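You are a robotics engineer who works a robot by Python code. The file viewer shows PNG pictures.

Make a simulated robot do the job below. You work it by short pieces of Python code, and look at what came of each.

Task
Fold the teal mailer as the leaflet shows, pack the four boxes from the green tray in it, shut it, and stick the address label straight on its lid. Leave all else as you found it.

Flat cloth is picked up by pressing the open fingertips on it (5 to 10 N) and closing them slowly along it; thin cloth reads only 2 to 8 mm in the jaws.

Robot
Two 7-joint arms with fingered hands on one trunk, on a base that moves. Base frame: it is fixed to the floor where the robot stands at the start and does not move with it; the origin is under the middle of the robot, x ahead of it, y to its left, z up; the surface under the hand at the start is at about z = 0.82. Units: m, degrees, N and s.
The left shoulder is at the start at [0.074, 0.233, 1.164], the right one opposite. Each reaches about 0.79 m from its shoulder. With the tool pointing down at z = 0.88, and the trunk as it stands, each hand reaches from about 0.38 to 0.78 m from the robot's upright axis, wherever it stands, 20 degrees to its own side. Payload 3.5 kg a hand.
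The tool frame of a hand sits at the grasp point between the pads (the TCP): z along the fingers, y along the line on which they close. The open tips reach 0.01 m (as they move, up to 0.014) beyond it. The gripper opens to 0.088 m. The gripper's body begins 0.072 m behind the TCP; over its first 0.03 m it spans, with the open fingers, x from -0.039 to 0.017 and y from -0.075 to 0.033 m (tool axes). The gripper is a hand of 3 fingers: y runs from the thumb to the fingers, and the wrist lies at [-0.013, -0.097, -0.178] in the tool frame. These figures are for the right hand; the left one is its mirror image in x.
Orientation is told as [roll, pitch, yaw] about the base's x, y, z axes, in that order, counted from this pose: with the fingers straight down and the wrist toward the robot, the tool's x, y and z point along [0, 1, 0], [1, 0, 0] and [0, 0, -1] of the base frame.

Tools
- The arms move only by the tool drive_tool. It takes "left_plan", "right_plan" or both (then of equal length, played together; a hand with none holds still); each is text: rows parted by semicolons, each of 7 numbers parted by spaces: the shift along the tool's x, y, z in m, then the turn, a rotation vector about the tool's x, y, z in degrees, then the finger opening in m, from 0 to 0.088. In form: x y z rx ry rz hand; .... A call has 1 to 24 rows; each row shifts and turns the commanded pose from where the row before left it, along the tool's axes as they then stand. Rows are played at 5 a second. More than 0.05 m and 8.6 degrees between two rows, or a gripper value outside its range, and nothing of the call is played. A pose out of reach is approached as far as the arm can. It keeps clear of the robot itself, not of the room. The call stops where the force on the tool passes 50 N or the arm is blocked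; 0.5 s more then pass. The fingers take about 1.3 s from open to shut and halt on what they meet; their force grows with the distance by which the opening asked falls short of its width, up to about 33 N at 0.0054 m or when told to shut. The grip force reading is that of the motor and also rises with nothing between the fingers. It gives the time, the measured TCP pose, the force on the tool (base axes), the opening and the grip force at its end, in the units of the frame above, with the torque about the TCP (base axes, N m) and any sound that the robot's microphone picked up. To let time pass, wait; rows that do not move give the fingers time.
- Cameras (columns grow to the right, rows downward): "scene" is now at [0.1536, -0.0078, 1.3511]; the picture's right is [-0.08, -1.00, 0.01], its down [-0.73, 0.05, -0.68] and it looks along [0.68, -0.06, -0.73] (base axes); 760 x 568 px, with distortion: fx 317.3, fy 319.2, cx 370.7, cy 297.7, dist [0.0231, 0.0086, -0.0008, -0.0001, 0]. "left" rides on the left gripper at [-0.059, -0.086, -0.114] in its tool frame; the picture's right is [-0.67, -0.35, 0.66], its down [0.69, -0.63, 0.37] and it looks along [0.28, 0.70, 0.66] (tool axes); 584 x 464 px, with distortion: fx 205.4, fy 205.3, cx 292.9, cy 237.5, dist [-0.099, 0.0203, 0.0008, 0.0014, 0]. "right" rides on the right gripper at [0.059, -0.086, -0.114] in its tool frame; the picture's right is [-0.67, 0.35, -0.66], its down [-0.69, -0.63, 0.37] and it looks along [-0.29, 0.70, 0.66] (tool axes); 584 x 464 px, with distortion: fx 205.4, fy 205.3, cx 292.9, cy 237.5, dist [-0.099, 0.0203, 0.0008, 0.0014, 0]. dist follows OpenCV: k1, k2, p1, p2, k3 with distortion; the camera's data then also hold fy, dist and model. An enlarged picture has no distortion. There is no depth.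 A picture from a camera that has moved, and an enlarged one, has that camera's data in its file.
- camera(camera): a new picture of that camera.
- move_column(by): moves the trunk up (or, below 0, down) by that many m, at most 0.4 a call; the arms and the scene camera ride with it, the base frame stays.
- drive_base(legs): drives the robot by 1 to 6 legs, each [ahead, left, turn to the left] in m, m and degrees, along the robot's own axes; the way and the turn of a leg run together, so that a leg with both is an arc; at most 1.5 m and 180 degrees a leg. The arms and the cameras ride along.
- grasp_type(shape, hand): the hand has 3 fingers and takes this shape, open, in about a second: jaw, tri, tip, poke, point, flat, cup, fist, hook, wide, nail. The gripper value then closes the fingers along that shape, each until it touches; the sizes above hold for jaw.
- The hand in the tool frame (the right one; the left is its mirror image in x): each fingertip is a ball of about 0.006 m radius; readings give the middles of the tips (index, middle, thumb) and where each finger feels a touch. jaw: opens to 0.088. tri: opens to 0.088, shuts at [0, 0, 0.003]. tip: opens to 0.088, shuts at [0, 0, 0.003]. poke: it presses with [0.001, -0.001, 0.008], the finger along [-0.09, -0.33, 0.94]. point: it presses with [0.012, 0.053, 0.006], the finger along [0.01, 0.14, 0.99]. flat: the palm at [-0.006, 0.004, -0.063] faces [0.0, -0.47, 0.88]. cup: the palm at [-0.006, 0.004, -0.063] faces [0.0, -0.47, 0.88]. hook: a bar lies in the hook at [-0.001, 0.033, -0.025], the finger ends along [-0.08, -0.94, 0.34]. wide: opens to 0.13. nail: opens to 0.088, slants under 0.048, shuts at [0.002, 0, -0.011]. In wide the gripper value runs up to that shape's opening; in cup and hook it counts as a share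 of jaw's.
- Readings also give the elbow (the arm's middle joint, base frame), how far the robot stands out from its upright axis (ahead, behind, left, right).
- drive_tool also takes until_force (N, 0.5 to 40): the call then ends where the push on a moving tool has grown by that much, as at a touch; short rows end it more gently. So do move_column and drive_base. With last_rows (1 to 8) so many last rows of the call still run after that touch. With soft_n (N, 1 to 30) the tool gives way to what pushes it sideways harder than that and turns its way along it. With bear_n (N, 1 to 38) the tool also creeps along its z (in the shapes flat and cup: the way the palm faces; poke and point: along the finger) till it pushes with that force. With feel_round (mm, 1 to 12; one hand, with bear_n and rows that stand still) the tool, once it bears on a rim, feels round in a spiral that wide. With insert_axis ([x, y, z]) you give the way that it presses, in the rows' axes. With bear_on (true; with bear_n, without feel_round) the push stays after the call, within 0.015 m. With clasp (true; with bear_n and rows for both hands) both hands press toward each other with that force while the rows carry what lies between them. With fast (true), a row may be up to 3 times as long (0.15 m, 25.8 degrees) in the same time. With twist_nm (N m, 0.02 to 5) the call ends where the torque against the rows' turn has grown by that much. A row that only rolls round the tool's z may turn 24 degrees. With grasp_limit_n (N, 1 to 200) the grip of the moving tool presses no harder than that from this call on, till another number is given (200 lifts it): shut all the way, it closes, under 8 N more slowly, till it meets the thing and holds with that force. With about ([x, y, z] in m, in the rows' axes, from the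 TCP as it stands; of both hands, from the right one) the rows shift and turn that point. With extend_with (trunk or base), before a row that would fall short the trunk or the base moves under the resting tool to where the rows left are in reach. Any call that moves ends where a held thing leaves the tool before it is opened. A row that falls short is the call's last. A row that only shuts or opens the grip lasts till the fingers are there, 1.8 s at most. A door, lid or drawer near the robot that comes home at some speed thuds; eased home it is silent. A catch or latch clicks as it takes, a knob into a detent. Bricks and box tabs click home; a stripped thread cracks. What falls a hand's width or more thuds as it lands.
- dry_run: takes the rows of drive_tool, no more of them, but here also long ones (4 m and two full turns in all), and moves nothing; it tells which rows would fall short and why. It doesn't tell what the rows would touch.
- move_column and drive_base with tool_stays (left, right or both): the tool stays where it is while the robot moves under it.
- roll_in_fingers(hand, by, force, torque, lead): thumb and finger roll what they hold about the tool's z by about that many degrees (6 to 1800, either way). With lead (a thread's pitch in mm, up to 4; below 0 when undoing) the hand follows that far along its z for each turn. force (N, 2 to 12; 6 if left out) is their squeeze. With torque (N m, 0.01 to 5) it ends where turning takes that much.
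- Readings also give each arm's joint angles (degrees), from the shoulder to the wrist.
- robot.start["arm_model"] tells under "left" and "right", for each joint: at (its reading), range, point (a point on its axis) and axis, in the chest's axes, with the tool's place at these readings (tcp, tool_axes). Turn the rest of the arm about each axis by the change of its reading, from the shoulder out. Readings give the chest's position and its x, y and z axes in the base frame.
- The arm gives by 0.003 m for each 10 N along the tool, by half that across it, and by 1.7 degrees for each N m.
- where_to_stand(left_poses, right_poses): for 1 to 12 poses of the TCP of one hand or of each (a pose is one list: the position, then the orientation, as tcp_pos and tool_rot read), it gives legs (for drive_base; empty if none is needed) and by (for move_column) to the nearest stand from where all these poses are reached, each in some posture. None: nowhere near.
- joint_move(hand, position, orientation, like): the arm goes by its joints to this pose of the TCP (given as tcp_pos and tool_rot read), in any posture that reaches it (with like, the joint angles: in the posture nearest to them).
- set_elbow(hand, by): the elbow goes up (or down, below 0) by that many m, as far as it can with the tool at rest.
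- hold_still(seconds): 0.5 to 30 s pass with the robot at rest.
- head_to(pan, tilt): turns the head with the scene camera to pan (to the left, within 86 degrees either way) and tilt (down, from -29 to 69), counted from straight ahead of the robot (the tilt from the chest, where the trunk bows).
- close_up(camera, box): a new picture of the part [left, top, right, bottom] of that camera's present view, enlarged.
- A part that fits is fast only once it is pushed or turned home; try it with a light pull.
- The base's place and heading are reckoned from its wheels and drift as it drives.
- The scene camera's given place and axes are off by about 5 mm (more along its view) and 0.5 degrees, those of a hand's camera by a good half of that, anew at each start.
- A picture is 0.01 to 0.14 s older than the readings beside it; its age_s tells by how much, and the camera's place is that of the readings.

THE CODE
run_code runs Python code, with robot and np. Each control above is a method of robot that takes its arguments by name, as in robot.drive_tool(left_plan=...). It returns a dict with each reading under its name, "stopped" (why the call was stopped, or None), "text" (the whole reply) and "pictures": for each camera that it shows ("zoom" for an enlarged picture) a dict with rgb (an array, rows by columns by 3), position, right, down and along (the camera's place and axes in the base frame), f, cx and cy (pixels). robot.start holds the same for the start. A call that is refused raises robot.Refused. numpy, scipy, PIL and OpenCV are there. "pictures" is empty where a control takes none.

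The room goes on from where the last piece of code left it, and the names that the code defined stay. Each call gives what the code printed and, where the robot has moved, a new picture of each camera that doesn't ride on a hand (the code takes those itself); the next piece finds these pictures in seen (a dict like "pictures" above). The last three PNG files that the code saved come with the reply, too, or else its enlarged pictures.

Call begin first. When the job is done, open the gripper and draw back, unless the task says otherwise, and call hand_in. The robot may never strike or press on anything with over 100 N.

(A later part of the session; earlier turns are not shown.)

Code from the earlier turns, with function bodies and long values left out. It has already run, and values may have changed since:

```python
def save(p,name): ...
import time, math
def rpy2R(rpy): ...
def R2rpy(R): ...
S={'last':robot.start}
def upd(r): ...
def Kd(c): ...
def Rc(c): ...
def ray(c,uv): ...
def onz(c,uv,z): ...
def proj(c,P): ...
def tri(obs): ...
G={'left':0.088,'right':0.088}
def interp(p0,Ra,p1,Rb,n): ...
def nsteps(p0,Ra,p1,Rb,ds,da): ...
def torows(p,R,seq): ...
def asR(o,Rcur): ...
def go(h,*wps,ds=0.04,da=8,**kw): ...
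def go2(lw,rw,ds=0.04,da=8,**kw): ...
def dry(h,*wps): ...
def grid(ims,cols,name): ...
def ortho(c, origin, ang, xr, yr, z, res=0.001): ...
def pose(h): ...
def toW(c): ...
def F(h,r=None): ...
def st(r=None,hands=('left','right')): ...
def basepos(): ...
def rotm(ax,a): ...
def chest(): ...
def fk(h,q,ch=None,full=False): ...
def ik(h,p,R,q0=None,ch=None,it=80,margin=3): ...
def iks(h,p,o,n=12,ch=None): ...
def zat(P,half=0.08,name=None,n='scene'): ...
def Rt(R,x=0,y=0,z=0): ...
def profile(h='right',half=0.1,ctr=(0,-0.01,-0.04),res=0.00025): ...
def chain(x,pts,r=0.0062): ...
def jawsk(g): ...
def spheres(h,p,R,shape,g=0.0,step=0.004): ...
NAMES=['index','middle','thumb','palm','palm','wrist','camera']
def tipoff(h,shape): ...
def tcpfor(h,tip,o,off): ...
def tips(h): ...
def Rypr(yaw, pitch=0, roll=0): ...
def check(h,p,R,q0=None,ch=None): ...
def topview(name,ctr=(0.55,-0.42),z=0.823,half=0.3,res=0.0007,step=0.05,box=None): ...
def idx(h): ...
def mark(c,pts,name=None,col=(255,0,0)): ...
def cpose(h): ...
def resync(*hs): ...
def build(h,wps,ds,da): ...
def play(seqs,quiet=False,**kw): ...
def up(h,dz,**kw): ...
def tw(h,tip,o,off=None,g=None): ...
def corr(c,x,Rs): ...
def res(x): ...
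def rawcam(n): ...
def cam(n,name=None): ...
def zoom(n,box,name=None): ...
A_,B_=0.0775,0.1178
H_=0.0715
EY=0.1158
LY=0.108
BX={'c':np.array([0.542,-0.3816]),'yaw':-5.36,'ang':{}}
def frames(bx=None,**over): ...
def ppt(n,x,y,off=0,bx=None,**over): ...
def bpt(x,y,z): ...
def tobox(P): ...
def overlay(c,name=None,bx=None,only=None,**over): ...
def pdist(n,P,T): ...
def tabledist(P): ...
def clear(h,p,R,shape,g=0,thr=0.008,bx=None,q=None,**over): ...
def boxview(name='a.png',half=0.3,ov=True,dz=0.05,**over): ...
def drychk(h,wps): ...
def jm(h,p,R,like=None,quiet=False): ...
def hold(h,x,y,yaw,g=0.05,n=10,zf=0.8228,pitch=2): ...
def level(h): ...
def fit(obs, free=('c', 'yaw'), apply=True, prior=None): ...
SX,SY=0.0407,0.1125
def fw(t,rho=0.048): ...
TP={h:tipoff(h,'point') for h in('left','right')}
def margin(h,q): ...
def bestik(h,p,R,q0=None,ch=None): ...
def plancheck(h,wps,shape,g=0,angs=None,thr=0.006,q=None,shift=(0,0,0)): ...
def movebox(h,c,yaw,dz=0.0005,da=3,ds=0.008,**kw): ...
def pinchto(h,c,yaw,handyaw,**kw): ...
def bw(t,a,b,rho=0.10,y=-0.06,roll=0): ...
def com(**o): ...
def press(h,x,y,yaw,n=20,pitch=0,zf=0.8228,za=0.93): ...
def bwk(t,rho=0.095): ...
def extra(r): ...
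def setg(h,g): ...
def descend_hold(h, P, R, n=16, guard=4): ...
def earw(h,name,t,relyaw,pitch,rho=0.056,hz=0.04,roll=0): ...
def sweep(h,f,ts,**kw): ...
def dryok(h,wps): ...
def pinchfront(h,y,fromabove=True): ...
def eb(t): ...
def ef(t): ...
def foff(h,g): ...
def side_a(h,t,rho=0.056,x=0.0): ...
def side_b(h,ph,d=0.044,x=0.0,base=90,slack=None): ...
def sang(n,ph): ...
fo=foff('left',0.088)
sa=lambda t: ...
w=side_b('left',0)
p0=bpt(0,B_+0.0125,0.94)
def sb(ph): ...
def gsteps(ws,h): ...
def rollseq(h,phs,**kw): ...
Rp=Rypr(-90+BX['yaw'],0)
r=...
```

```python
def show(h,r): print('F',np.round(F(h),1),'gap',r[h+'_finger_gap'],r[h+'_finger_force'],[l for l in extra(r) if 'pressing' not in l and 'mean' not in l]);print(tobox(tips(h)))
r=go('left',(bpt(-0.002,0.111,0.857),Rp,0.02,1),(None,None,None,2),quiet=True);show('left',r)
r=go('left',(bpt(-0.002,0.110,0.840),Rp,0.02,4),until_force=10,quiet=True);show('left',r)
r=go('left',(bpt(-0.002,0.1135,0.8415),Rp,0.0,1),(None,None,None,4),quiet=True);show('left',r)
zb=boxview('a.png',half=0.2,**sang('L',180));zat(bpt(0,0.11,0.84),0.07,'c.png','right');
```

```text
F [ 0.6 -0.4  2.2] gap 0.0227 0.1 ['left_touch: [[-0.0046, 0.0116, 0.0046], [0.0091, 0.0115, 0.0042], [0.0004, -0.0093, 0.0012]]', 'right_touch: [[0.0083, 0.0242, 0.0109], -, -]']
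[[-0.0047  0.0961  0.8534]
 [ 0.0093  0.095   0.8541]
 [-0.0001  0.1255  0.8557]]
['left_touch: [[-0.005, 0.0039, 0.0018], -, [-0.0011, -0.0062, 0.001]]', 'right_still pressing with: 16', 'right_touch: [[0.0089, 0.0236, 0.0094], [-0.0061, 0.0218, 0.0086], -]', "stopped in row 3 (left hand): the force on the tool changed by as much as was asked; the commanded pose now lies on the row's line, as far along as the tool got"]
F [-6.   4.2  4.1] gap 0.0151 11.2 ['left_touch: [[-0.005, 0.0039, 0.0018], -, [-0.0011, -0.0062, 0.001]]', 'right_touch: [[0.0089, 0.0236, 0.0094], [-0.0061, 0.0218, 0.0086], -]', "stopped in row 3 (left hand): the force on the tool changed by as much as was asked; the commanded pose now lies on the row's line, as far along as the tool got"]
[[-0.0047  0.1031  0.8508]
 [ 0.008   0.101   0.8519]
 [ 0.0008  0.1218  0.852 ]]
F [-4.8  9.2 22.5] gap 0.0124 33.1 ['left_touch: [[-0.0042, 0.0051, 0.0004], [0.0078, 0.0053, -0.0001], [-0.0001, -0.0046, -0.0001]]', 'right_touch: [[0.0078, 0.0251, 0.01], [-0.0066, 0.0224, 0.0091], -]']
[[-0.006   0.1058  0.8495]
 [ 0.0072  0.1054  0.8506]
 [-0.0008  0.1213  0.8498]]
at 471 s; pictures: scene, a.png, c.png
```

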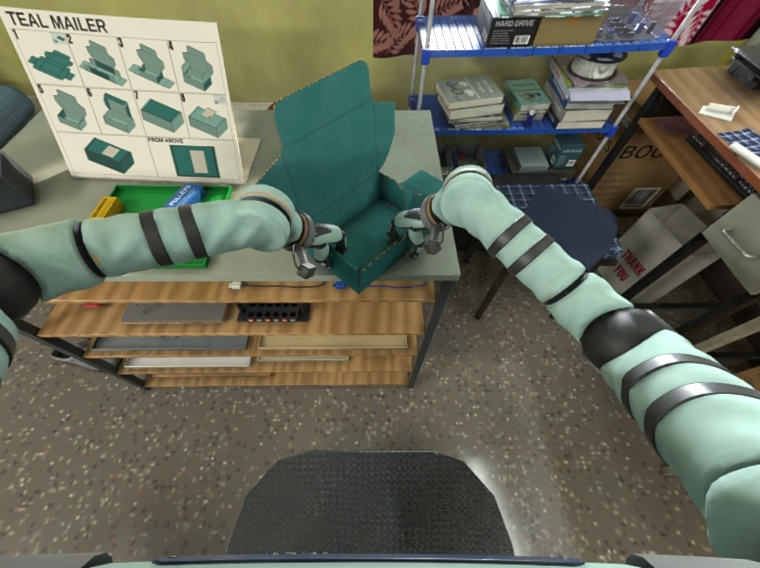

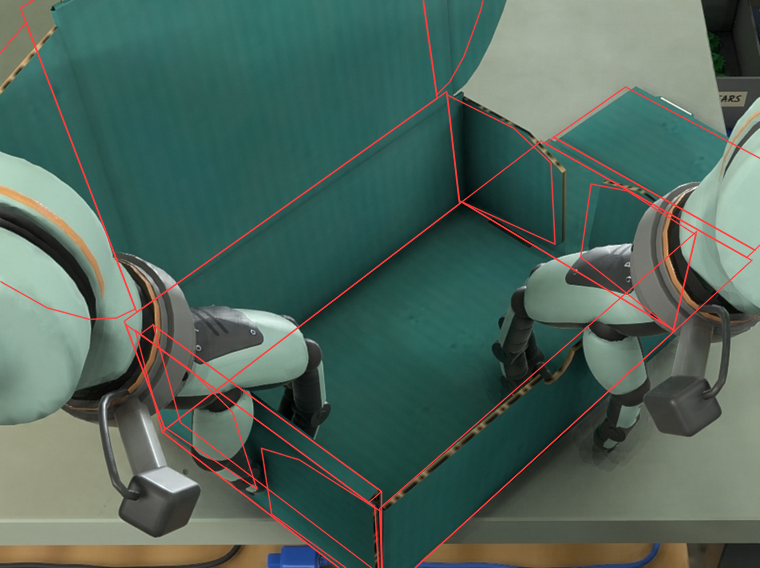

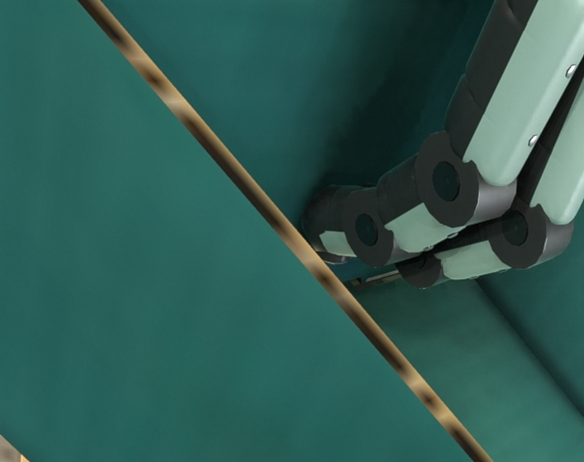

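```python
r=up('left',0.006,quiet=True);show('left',r)
zat(bpt(0.03,0.11,0.825),0.04,'a.png','right');
for g in (0.014,0.02,0.028):
    r=go('left',(None,None,g,1),(None,None,None,2),quiet=True);show('left',r)
zat(bpt(0.03,0.11,0.825),0.04,'b.png','right');zb=boxview('c.png',half=0.2,ov=False)
```

```text
F [-4.4  7.9 11. ] gap 0.0119 32.9 ['left_touch: [[-0.0043, 0.0059, 0.0007], [0.0084, 0.0047, 0.0006], [-0.0005, -0.0054, 0.0]]', 'right_touch: [[0.0096, 0.0236, 0.0101], [-0.0061, 0.0215, 0.0106], -]']
[[-0.005   0.1061  0.8497]
 [ 0.0087  0.1055  0.8493]
 [ 0.0002  0.1216  0.85  ]]
F [-1.1  1.9 -0.6] gap 0.0144 13.4 ['left_touch: [[-0.0056, 0.0065, 0.0021], [0.0092, 0.0066, 0.002], [0.0002, -0.0036, 0.0009]]', 'right_touch: [[0.0084, 0.0246, 0.0087], [-0.0064, 0.0223, 0.0095], -]']
[[-0.0076  0.1029  0.8506]
 [ 0.0065  0.1024  0.8505]
 [-0.0032  0.1226  0.8513]]
F [ 0.2 -1.2 -0.3] gap 0.0213 0.1 ['left_touch: [[-0.0034, 0.0092, 0.0027], [0.0088, 0.0099, 0.0022], [-0.0007, -0.0056, -0.0008]]', 'right_touch: [[0.0083, 0.024, 0.0103], [-0.0066, 0.0211, 0.0101], -]']
[[-0.007   0.1     0.8502]
 [ 0.0069  0.0983  0.8497]
 [-0.0024  0.1242  0.8525]]
F [ 1.6 -0.5  0.8] gap 0.0285 0.1 ['left_touch: [[-0.0047, 0.0152, 0.0048], [0.01, 0.0164, 0.0048], -]', 'right_touch: [[0.0094, 0.0243, 0.0099], [-0.006, 0.0219, 0.0101], -]']
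[[-0.0073  0.092   0.8481]
 [ 0.0075  0.0912  0.8474]
 [-0.001   0.1335  0.8504]]
at 477 s; pictures: scene, a.png, b.png, c.png
```

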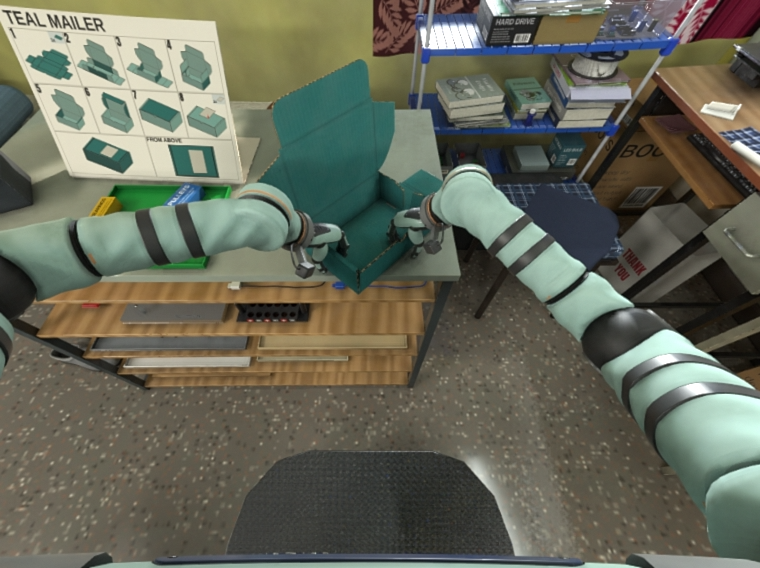

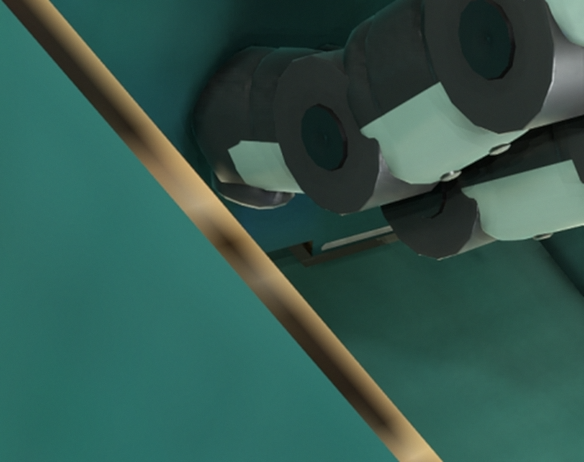

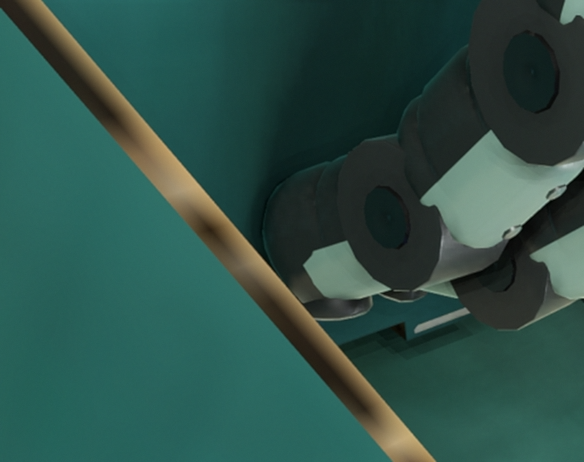

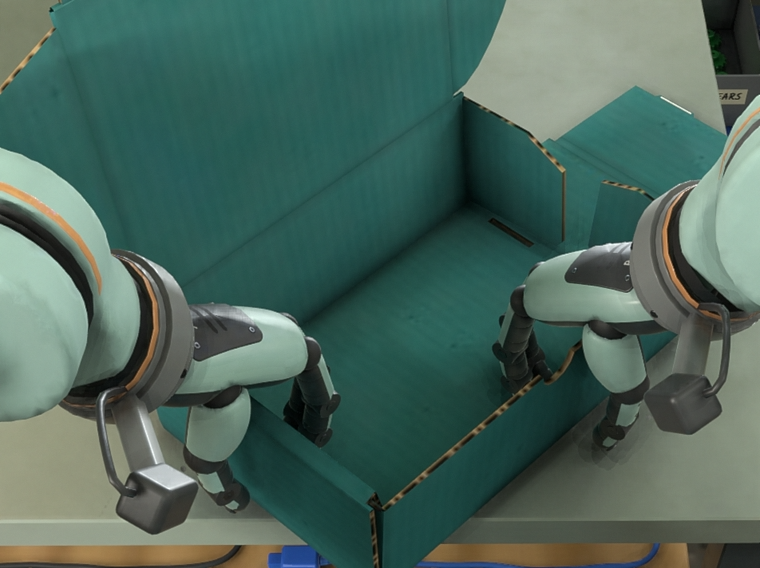

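```python
print(tobox(cpose('left')[0]))
r=go('left',(bpt(-0.002,0.1135,0.846),Rp,0.028,2),quiet=True)
r=go('left',(None,None,0.0,1),(None,None,None,6),quiet=True);show('left',r)
resync('right');r=up('right',0.085,quiet=True);show('left',r)
zat(bpt(-0.075,0.113,0.89),0.025,'a.png','right');zat(bpt(0.0,0.113,0.83),0.09,'b.png','right');zat(bpt(-0.075,0.113,0.89),0.03,'c.png','left');
```

```text
[-0.002   0.1135  0.8475]
F [-3.1  6.5  0.3] gap 0.0111 32.6 ['left_touch: [[-0.0075, 0.0059, 0.0019], [0.009, 0.0067, -0.0005], [-0.0011, -0.0027, 0.0004]]', 'right_touch: [[0.0076, 0.0241, 0.01], [-0.007, 0.0222, 0.0099], -]']
[[-0.0066  0.1052  0.8414]
 [ 0.0093  0.1044  0.8439]
 [-0.0006  0.1194  0.843 ]]
F [ 0.  -0.1  0. ] gap 0.0114 33.2 ['left_touch: [[-0.0073, 0.0067, 0.0015], [0.0071, 0.0076, 0.0002], [-0.0003, -0.0019, 0.0006]]']
[[-0.0101  0.0993  0.8425]
 [ 0.0055  0.0993  0.8433]
 [-0.0039  0.115   0.844 ]]
at 481 s; pictures: scene, a.png, b.png, c.png
```

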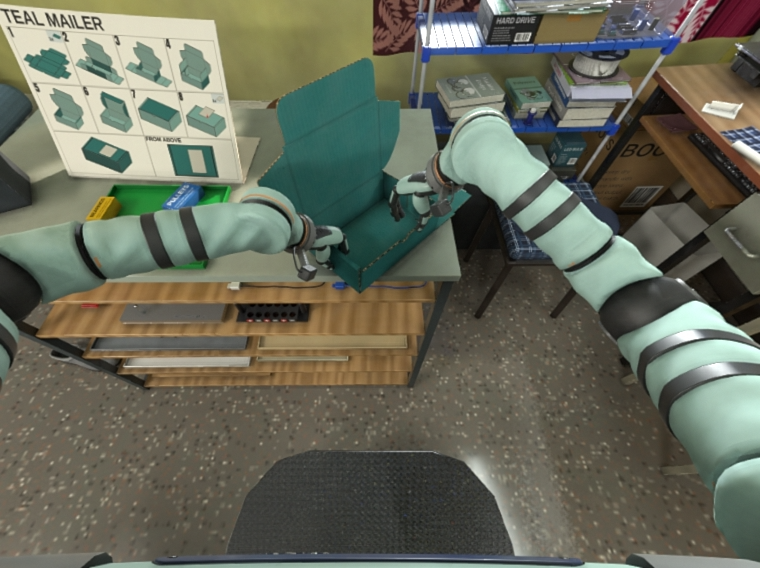

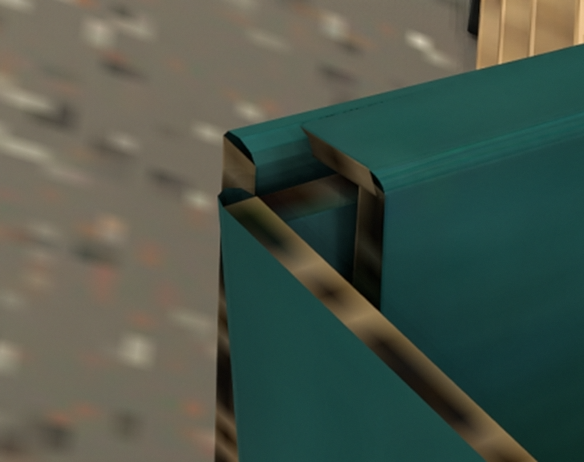

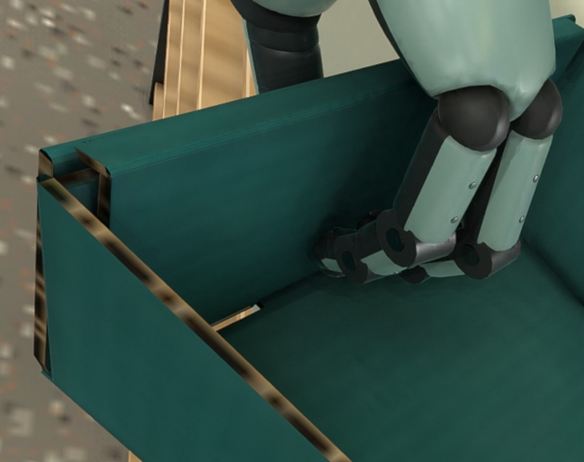

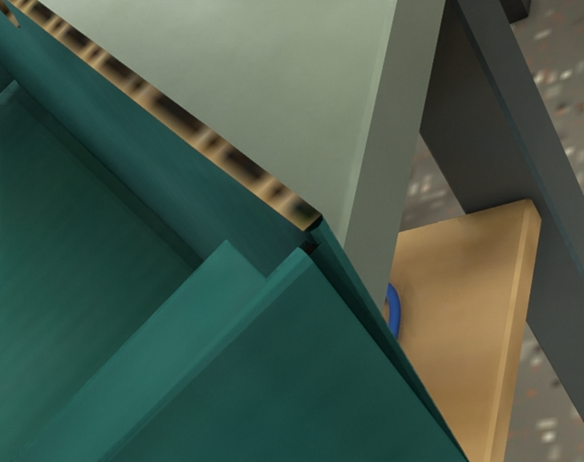

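```python
cR=cam('right','a.png')
z=zat(bpt(-0.035,0.105,0.825),0.035,'b.png','right')
zb=boxview('c.png',half=0.22,ov=False)
```

```text
at 481 s; pictures: a.png, b.png, c.png
```

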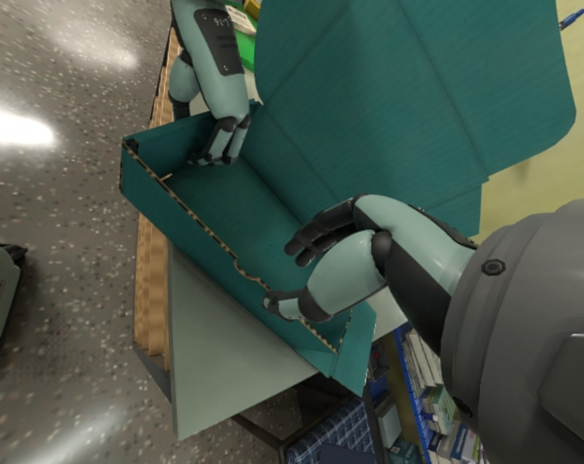

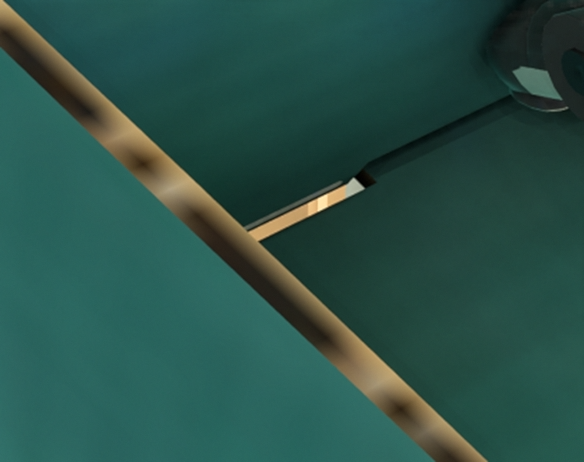

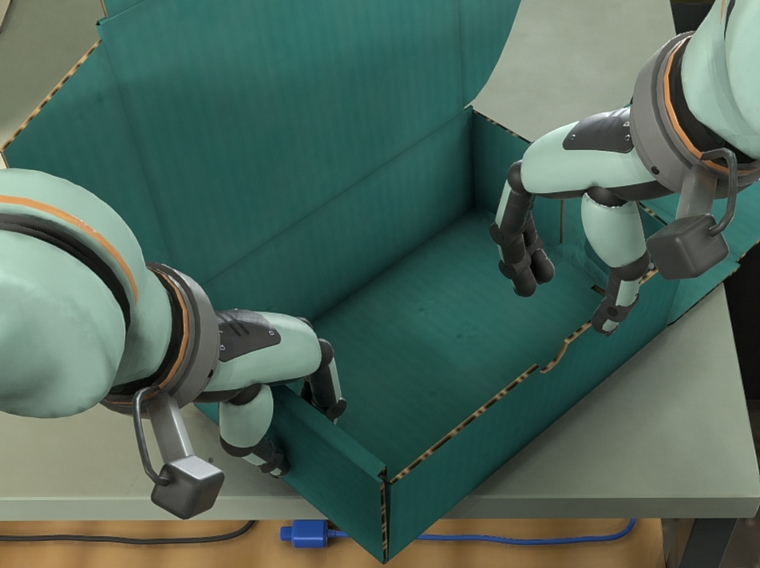

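```python
ims=[]
for g in (0.012,0.017,0.022,0.03):
    r=go('left',(None,None,g,1),(None,None,None,2),quiet=True);show('left',r)
    ims.append(zat(bpt(-0.035,0.105,0.825),0.035,None,'right')['rgb'])
grid(ims,2,'a.png');print(r['text'][-600:])
```

```text
F [-0.1 -0.1  0.3] gap 0.0115 3.1 ['left_touch: [[-0.0043, 0.0073, 0.0029], [0.0092, 0.0079, 0.0019], [-0.0004, -0.0009, 0.0015]]']
[[-0.0081  0.0993  0.8419]
 [ 0.0066  0.0971  0.8435]
 [-0.0034  0.1177  0.8434]]
F [ 0.4 -0.8  0.5] gap 0.0167 0.1 ['left_touch: [[-0.005, 0.0104, 0.0029], -, [-0.0003, -0.0035, 0.0019]]']
[[-0.0079  0.0967  0.8418]
 [ 0.0057  0.0951  0.8423]
 [-0.0027  0.1212  0.843 ]]
F [0.6 0.1 1.4] gap 0.0219 0.2 ['left_touch: [[-0.0054, 0.0131, 0.0047], -, [-0.0001, -0.0061, 0.0019]]']
[[-0.0077  0.0946  0.8427]
 [ 0.006   0.0925  0.8424]
 [-0.0041  0.1232  0.8438]]
F [ 0.8 -0.7  0.1] gap 0.0299 0.1 ['left_touch: [-, [0.0104, 0.0168, 0.0045], -]']
[[-0.009   0.0894  0.8415]
 [ 0.0066  0.0894  0.8421]
 [-0.0032  0.1332  0.8425]]
t_fingertips: [[0.0049, 0.0232, 0.0029], [-0.0092, 0.0224, 0.0031], [-0.0005, -0.0238, 0.0025]]
right_joint angles: [59.3, 31.0, -34.2, 86.7, 82.6, -90.7, 25.9]
right_elbow: [-0.0583, -0.7609, 1.0092]
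left joints allow a turn about the tool's z of: [140.0, -90.0]
trunk travel left (down, up): [-0.229, 0.225]
robot x, y, heading: [-0.2839, -0.3642, -14.1]
stands out: [0.624, 0.264, 0.456, 0.406]
chest position: [-0.2717, -0.3673, 1.1523]
chest axes: [[0.9606, -0.2412, -0.1384], [0.2436, 0.9699, -0.0001], [0.1342, -0.0336, 0.9904]]
head pan, tilt: [0.1, 50.0]
stops so far: 1, the hardest at 55 N
at 486 s; pictures: scene, a.png
```

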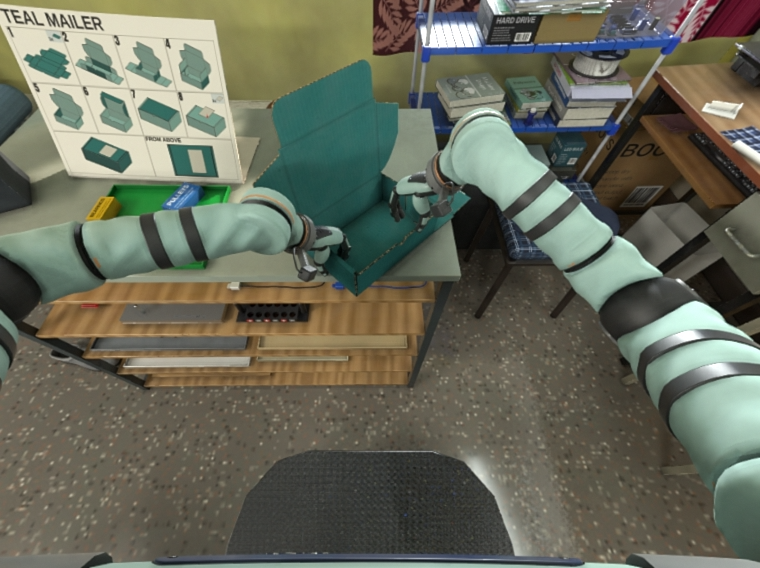

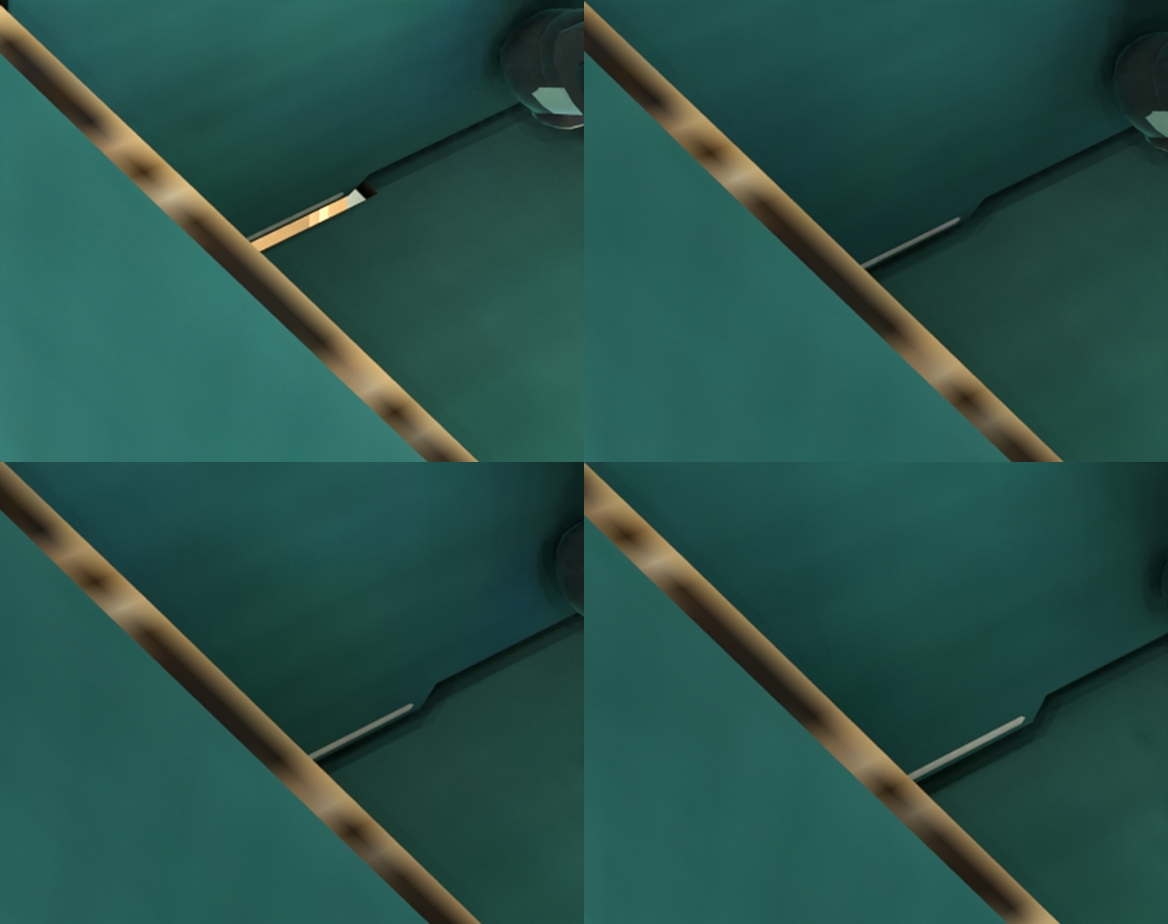

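```python
r=go('left',(None,None,0.0,1),(None,None,None,3),quiet=True);show('left',r)
r=go('right',([0.33,-0.62,1.0],Rypr(55,10)),quiet=True)
r=upd(robot.grasp_type(shape='point',hand='right'));G['right']=0.088
p,R=cpose('left');Q=rotm((0,0,1),math.radians(-10))
r=go('left',(p+[0.075,0.0,0.001],Q@R),ds=0.008,da=2);show('left',r)
BX['ang'].update(sang('L',180));BX['ang'].update(back=88)
BX['yaw']=31;BX['c']=np.zeros(2);BX['c']=(pose('left')[0]-bpt(0,0.111,0))[:2]
zb=boxview('a.png',half=0.25,ov=False)
```

```text
F [-0.1 -0.  -0.3] gap 0.0114 32.7 ['left_touch: [[-0.0041, 0.0061, 0.0017], [0.009, 0.0071, 0.0012], [-0.0003, -0.0026, -0.0003]]']
[[-0.0079  0.1024  0.8428]
 [ 0.0059  0.1004  0.8437]
 [-0.0026  0.1178  0.8451]]
['left_touch: [[-0.0053, 0.0058, 0.0022], [0.0118, 0.0053, -0.0001], [-0.0003, -0.0049, 0.0007]]']
left p [ 0.4079 -0.3481  0.8445] rot [ -0.3   0.1 -51.9] F [ 0.6 -1.  -0.3] gap 0.0099 gf 33.0 q [72, 41, -68, 76, 93, -52, 9]
F [ 0.6 -1.  -0.3] gap 0.0099 33.0 ['left_touch: [[-0.0053, 0.0058, 0.0022], [0.0118, 0.0053, -0.0001], [-0.0003, -0.0049, 0.0007]]']
[[0.0392 0.0479 0.842 ]
 [0.0554 0.0459 0.844 ]
 [0.0452 0.0628 0.8437]]
at 493 s; pictures: scene, a.png
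```

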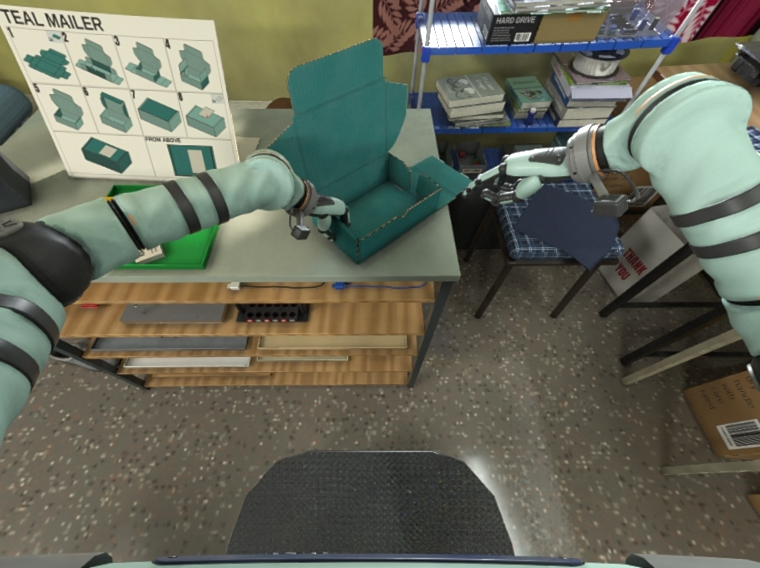

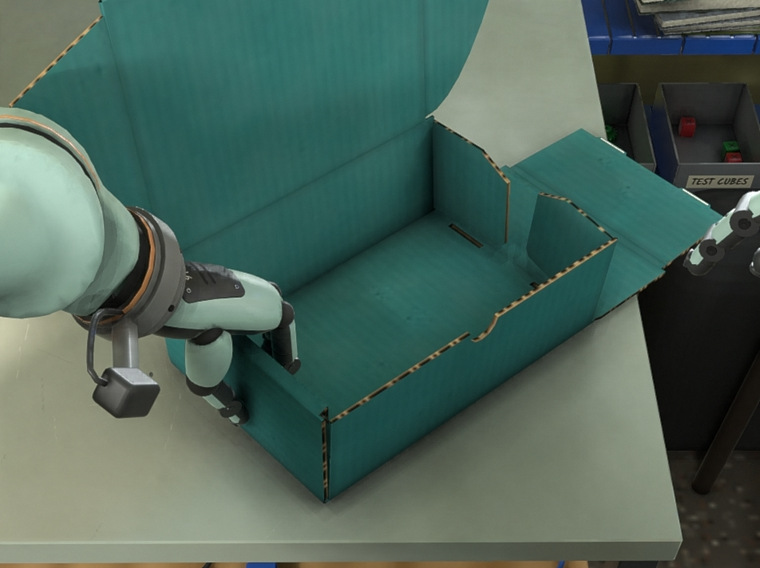

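```python
fit([(zb,'front',-A_-H_,EY,(330,421)),(zb,'front',-A_-H_,-EY,(615,241)),(zb,'floor',SX,-SY,(466,235),0.001),(zb,'back',A_+H_,-EY,(434,118)),(zb,'floor',-0.079,0.1195,(326,503),-0.0015),(zb,'wingL',A_+H_+0.122,LY+0.062,(12,105))],('c','yaw','back','lid'))
print(tobox(tips('left')))
TP['right']=idx('right')
Rs_=Rypr(BX['yaw']+35,5)
w=tw('right',bpt(-0.05,0.1115,0.92),Rs_)
plancheck('right',[w,tw('right',bpt(-0.05,0.1115,0.90),Rs_)],'point',q=S['last']['right_joint angles'])
def handsdist(pr,Rr_,shr,gr,shl='jaw',gl=0.01):
    a,la=spheres('right',pr,Rr_,shr,gr);b,lb=spheres('left',*pose('left'),shl,gl)
    D=np.linalg.norm(a[:,None,:3]-b[None,:,:3],axis=-1)-a[:,None,3]-b[None,:,3];i,j=np.unravel_index(D.argmin(),D.shape);return D.min(),NAMES[la[i]],NAMES[lb[j]]
print(handsdist(w[0]-[0,0,0.02],w[1],'point',0))
ws=[tw('right',bpt(-0.09,0.03,0.96),Rs_),w]
assert dryok('right',ws)
r=go('right',*ws,ds=0.025)
z=zat(bpt(-0.04,0.11,0.89),0.07,'a.png');cam('right','b.png');
```

```text
fit [ 0.4911 -0.4332] 41.0 {'front': np.float64(89.2), 'back': np.float64(83.7), 'lid': np.float64(-0.0), 'earBR': np.float64(90.9), 'earFR': np.float64(82.2), 'earBL': 89, 'earFL': 88, 'outL': 90, 'spL': 90.0, 'inL': 90.0} res [-2.3 -0.1 -0.2 -3.5  3.  -0.   1.2 -2.3  0.2  2.3 -1.8  2.5]
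[[-0.0122  0.111   0.842 ]
 [ 0.0041  0.1111  0.844 ]
 [-0.0081  0.1265  0.8437]]
0 e0.000 [62, 24, -32, 75, 97, -87, -9] elb [ 0.14 -0.71  1.01] []
1 e0.000 [60, 23, -32, 74, 95, -86, -11] elb [ 0.14 -0.71  1.  ] ['index-outL -0', 'index-spL -2', 'index-inL -1', 'index-earFL 5']
(np.float64(0.018681800981551082), 'index', 'palm')
['left_touch: [[-0.0046, 0.0043, 0.0017], [0.0121, 0.0067, 0.0022], [0.0024, -0.0039, 0.0003]]']
right p [ 0.3771 -0.4351  0.9118] rot [ 0.5 -4.7 76.1] F [-1.  -0.1 -0.8] gap 0.0001 gf 0.0 q [62, 24, -31, 76, 97, -88, -8]
at 496 s; pictures: scene, a.png, b.png
```

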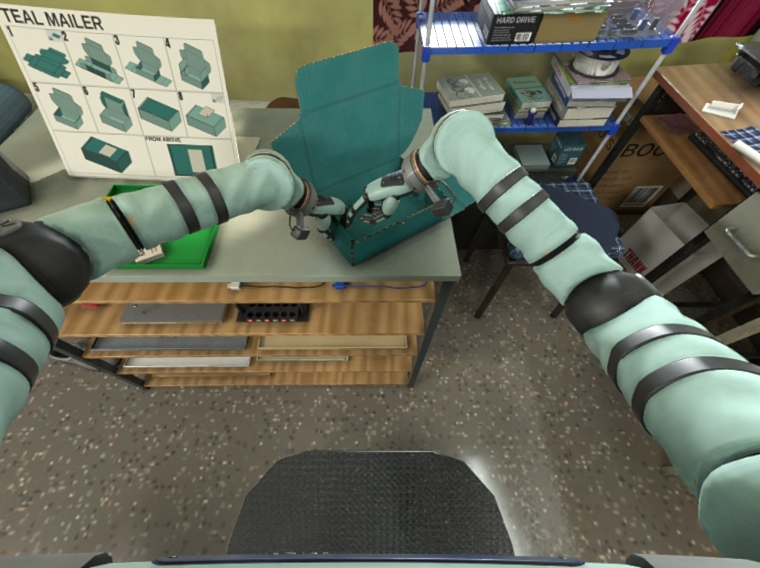

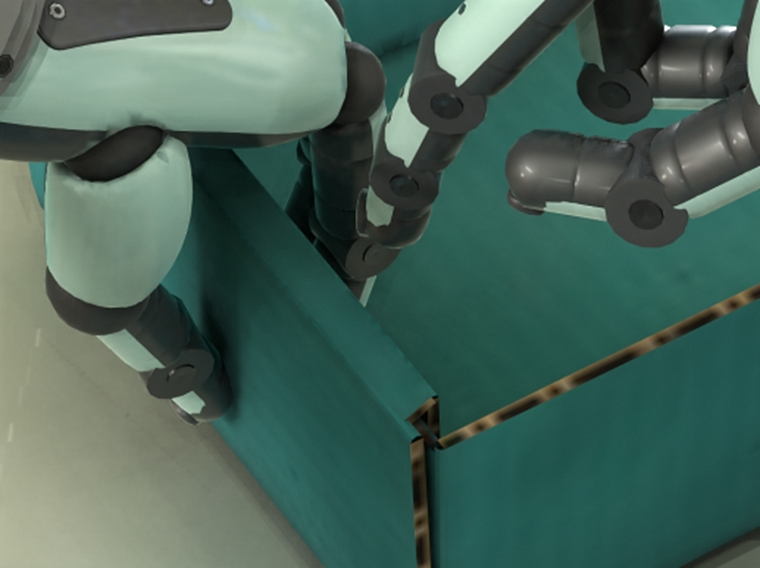

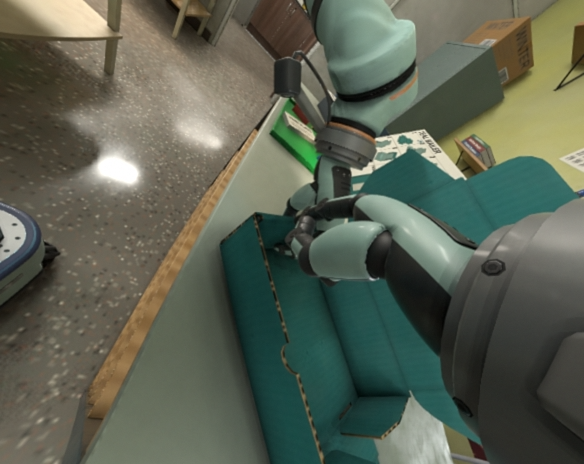

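```python
zb=boxview('a.png',half=0.22,ov=False)
z=zat(bpt(-0.06,0.12,0.88),0.05,'b.png')
print(tips('left'),tips('right')[0])
```

```text
[[ 0.4087 -0.354   0.8437]
 [ 0.4225 -0.3456  0.8453]
 [ 0.4052 -0.337   0.8444]] [ 0.3791 -0.382   0.9167]
at 496 s; pictures: a.png, b.png
```

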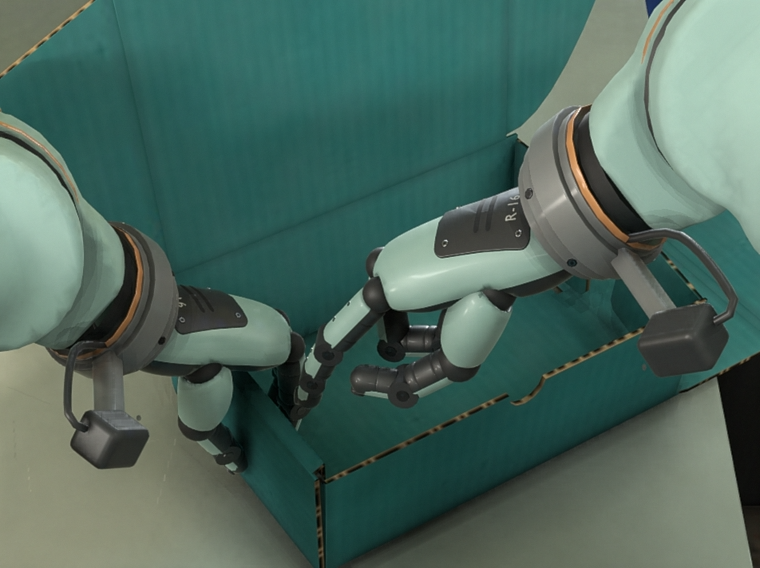

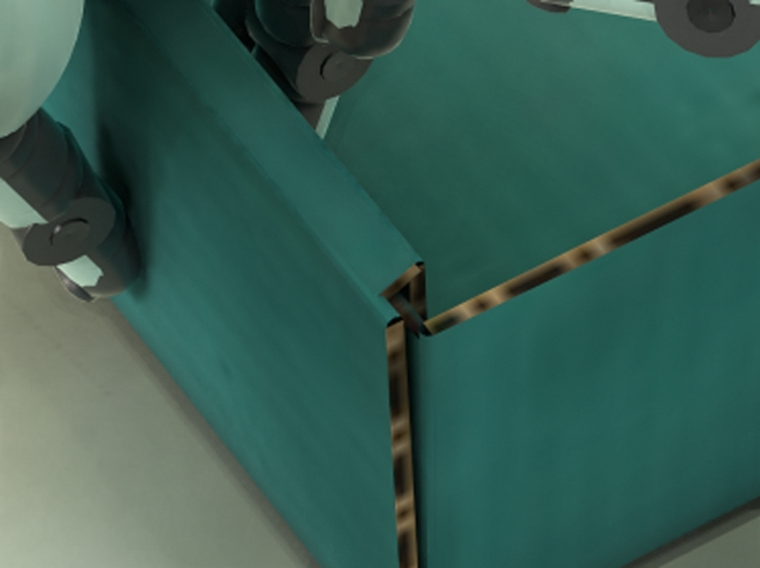

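```python
fit([(z,'front',-A_-H_,EY,(425,332),-0.001),(zb,'front',-A_-H_,0,(527,388),-0.001),(zb,'back',A_+H_,-EY,(516,134)),(zb,'wingL',A_+H_+0.122,LY+0.062,(-8,84))],('c','yaw','back'))
print(tobox(onz(z,(420,263),0.9005)),tobox(onz(z,(390,322),0.896)),tobox(onz(z,(215,10),0.9005)));print(tobox(tips('left')))
TP['right']=idx('right')
r=go('right',tw('right',bpt(-0.05,0.1125,0.915),None),ds=0.01,quiet=True)
r=go('right',tw('right',bpt(-0.05,0.1125,0.897),None)+(6,),until_force=3,quiet=True);show('right',r)
z=zat(bpt(-0.06,0.12,0.88),0.05,'a.png')
```

```text
fit [ 0.478  -0.4415] 33.3 {'front': np.float64(89.2), 'back': np.float64(82.4), 'lid': np.float64(-0.0), 'earBR': np.float64(90.9), 'earFR': np.float64(82.2), 'earBL': 89, 'earFL': 88, 'outL': 90, 'spL': 90.0, 'inL': 90.0} res [ 0.2  0.3 -0.2 -1.   1.6 -0.6 -1.5  0.8]
[-0.0749  0.1135  0.9005] [-0.0776  0.1199  0.896 ] [-0.0226  0.1131  0.9005]
[[-0.0099  0.1112  0.8437]
 [ 0.0062  0.1107  0.8453]
 [-0.0035  0.1273  0.8444]]
['left_touch: [[-0.0049, 0.0036, 0.0014], [0.0115, 0.0052, 0.0005], [0.0017, -0.0051, 0.001]]', 'right_touch: [[0.0132, 0.0543, 0.004], -, -]', "stopped in row 6 (right hand): the force on the tool changed by as much as was asked; the commanded pose now lies on the row's line, as far along as the tool got"]
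F [-0.2  0.5  1.3] gap 0.0001 0.1 ['left_touch: [[-0.0049, 0.0036, 0.0014], [0.0115, 0.0052, 0.0005], [0.0017, -0.0051, 0.001]]', 'right_touch: [[0.0132, 0.0543, 0.004], -, -]', "stopped in row 6 (right hand): the force on the tool changed by as much as was asked; the commanded pose now lies on the row's line, as far along as the tool got"]
[[-0.0475  0.1142  0.9026]
 [-0.0813  0.056   0.9443]
 [-0.0714  0.0965  0.9227]]
at 498 s; pictures: scene, a.png
```

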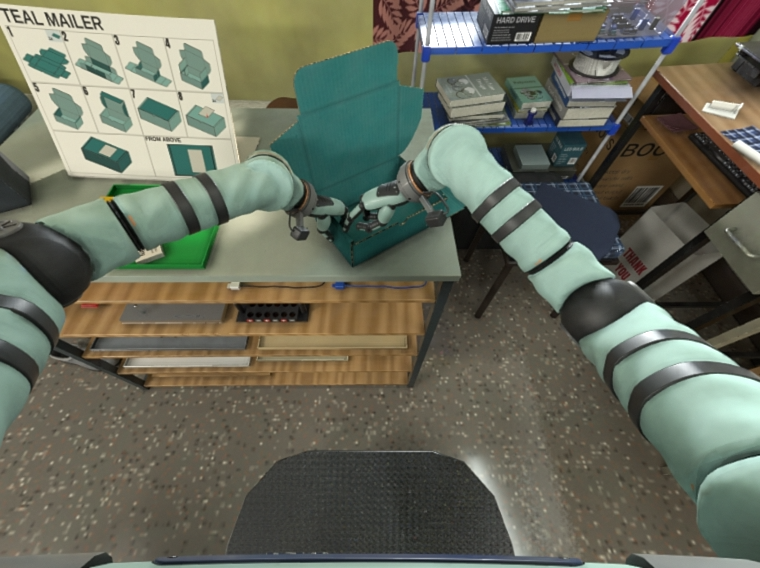

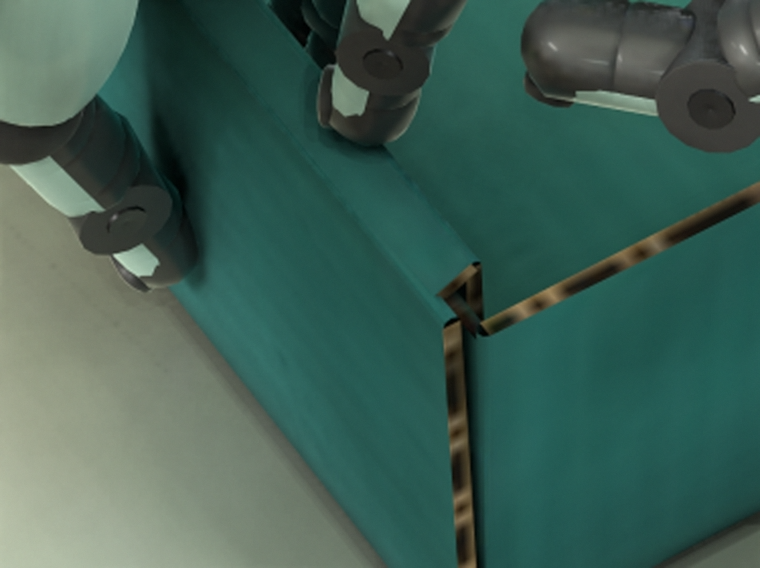

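```python
r=go('left',(None,None,0.0,3),grasp_limit_n=10,quiet=True);show('left',r)
ims=[]
for n in (8,14,20):
    r=go('right',(None,None,None,6),bear_n=n,bear_on=True,quiet=True);show('right',r)
    ims.append(zat(bpt(-0.06,0.12,0.88),0.05)['rgb'])
    t=tobox(tips('right')[0])
    if abs(t[1]-0.114)>0.005 or t[2]<0.893: break
ims.append(ims[-1]*0)
grid(ims[:4] if len(ims)>2 else ims[:2],2,'a.png') if len(ims)!=3 else grid(ims[:2],2,'a.png')
```

```text
F [-0.4  0.8  0. ] gap 0.0106 10.8 ['left_touch: [[-0.0053, 0.0039, 0.0015], [0.0092, 0.0045, 0.0004], [-0.0001, -0.0053, 0.0021]]', 'right_touch: [[0.0131, 0.0526, 0.0044], -, -]']
[[-0.0099  0.1091  0.8419]
 [ 0.0043  0.1088  0.8433]
 [-0.0057  0.1257  0.842 ]]
F [ 0.4 -2.2  8. ] gap 0.0 0.0 ['left_touch: [[-0.0033, 0.0033, 0.0034], [0.0089, 0.0051, 0.001], [0.0008, -0.0062, 0.0015]]', 'right_touch: [[0.0125, 0.0556, 0.0034], -, -]']
[[-0.0473  0.1133  0.9003]
 [-0.0805  0.0551  0.942 ]
 [-0.0704  0.0959  0.921 ]]
F [-0.7 -2.5 13.4] gap 0.0 0.0 ['left_touch: [[-0.0044, 0.0045, 0.0032], [0.009, 0.0037, 0.0006], [-0.0001, -0.0053, 0.0015]]', 'right_touch: [[0.011, 0.0554, 0.0034], -, -]']
[[-0.0482  0.1164  0.901 ]
 [-0.0818  0.0565  0.9406]
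 [-0.0716  0.0975  0.92  ]]
F [-1.5 -3.9 18.9] gap 0.0 0.1 ['left_touch: [[-0.0041, 0.0033, 0.0032], [0.0089, 0.0037, 0.0011], [0.0012, -0.0059, 0.0011]]', 'right_touch: [[0.0099, 0.0561, 0.0026], -, -]']
[[-0.0474  0.1161  0.8985]
 [-0.0816  0.0565  0.9377]
 [-0.0712  0.0978  0.9177]]
at 504 s; pictures: scene, a.png
```

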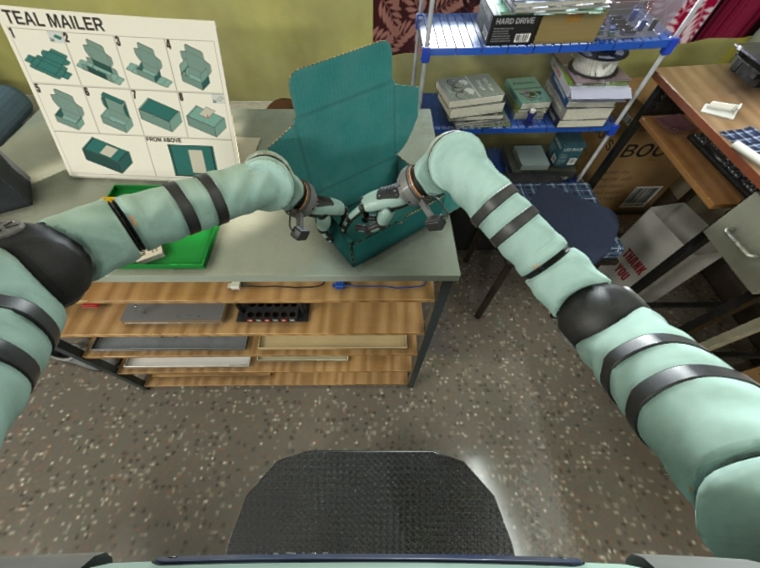

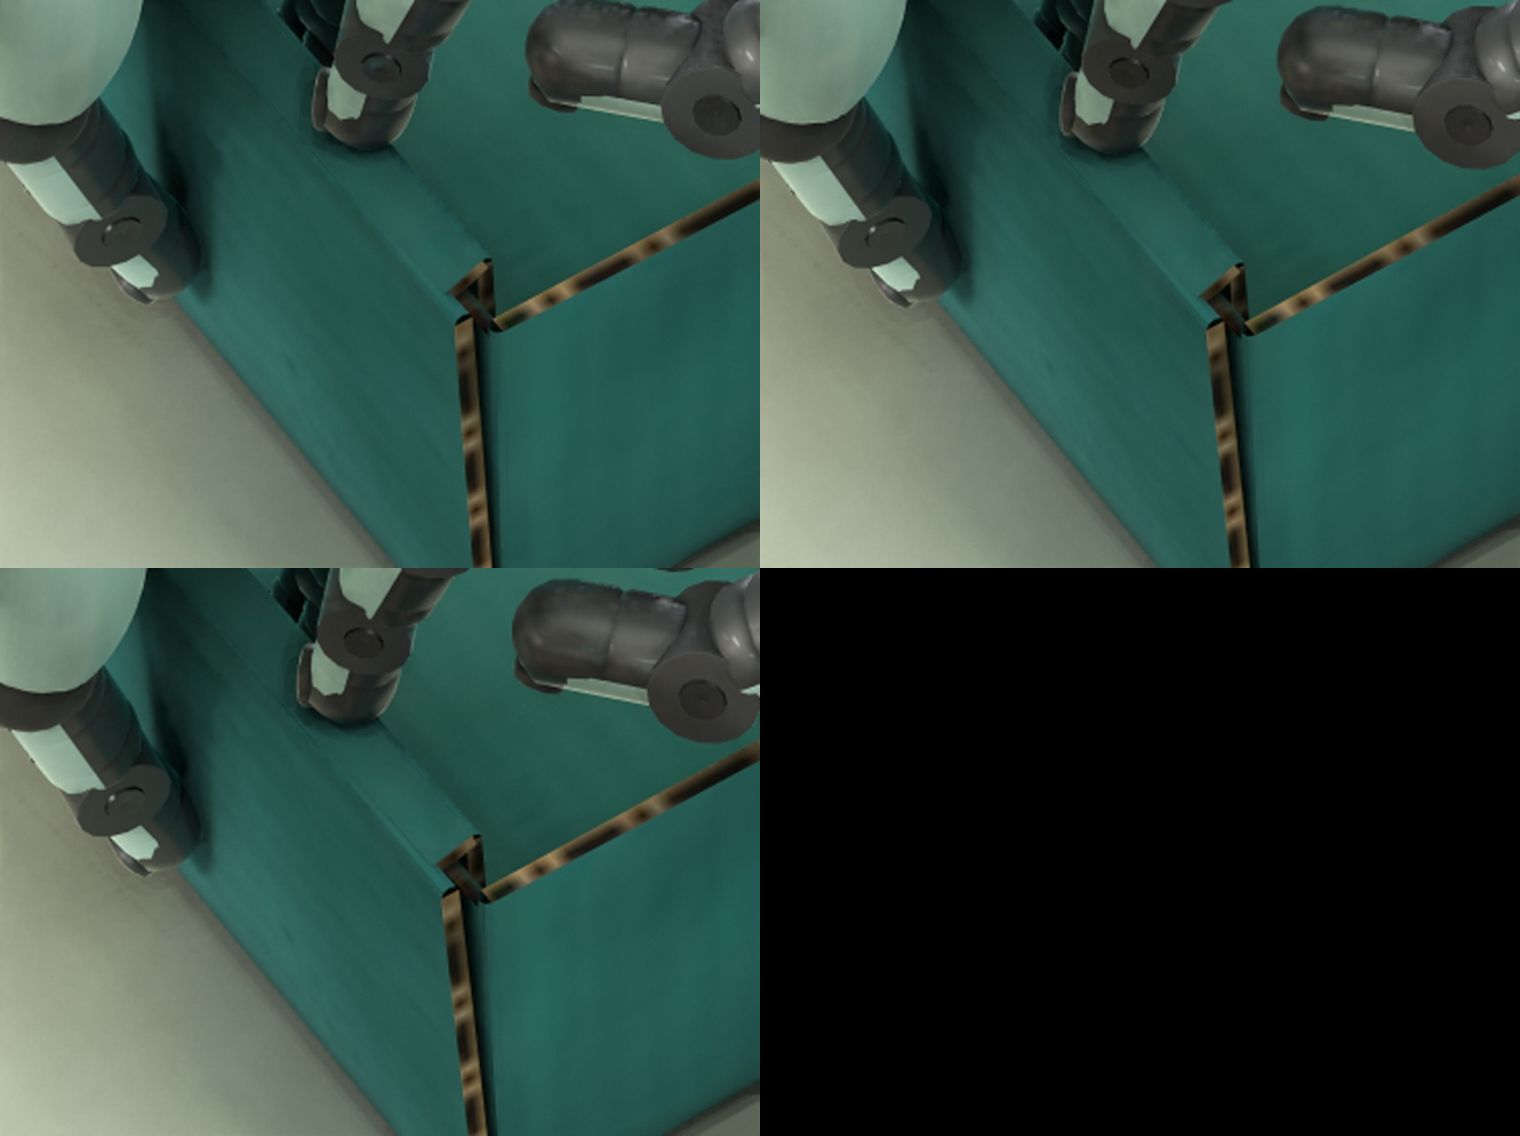

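```python
ims=[zat(bpt(0.04,0.111,0.826),0.035,None,'right')['rgb']];im2=[]
for g in (0.011,0.0145,0.018):
    r=go('left',(None,None,g,1),(None,None,None,3),quiet=True);show('left',r);print('R',F('right'),tobox(tips('right')[0]))
    ims.append(zat(bpt(0.04,0.111,0.826),0.035,None,'right')['rgb']);im2.append(zat(bpt(-0.06,0.12,0.88),0.05)['rgb'])
grid(ims,2,'a.png');grid(im2[1:],2,'b.png')
```

```text
F [-0.6 -1.9  1.8] gap 0.0101 0.1 ['left_touch: [-, [0.0085, 0.004, 0.0011], [0.0002, -0.0051, 0.003]]', 'right_touch: [[0.0083, 0.0556, 0.0036], -, -]', 'heard: click, click']
[[-0.0092  0.1072  0.8417]
 [ 0.0036  0.1099  0.8433]
 [-0.0073  0.1291  0.8418]]
R [-1.036  -2.4283 19.    ] [-0.0466  0.1149  0.8985]
F [ 0.1 -0.6  1. ] gap 0.0135 0.1 ['left_touch: [-, [0.0089, 0.0042, 0.0026], -]', 'right_touch: [[0.0095, 0.056, 0.0029], -, -]']
[[-0.0082  0.107   0.8429]
 [ 0.0038  0.1099  0.8443]
 [-0.0052  0.1315  0.8452]]
R [-0.1599 -3.4445 19.3   ] [-0.0466  0.1148  0.898 ]
F [0.9 1.  1.5] gap 0.0194 0.1 ['right_touch: [[0.0094, 0.0556, 0.004], -, -]']
[[-0.0083  0.1033  0.8435]
 [ 0.0055  0.104   0.8431]
 [-0.0069  0.1329  0.8436]]
R [ 0.1309 -3.3709 21.2   ] [-0.0467  0.1149  0.8981]
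at 508 s; pictures: scene, a.png, b.png
```

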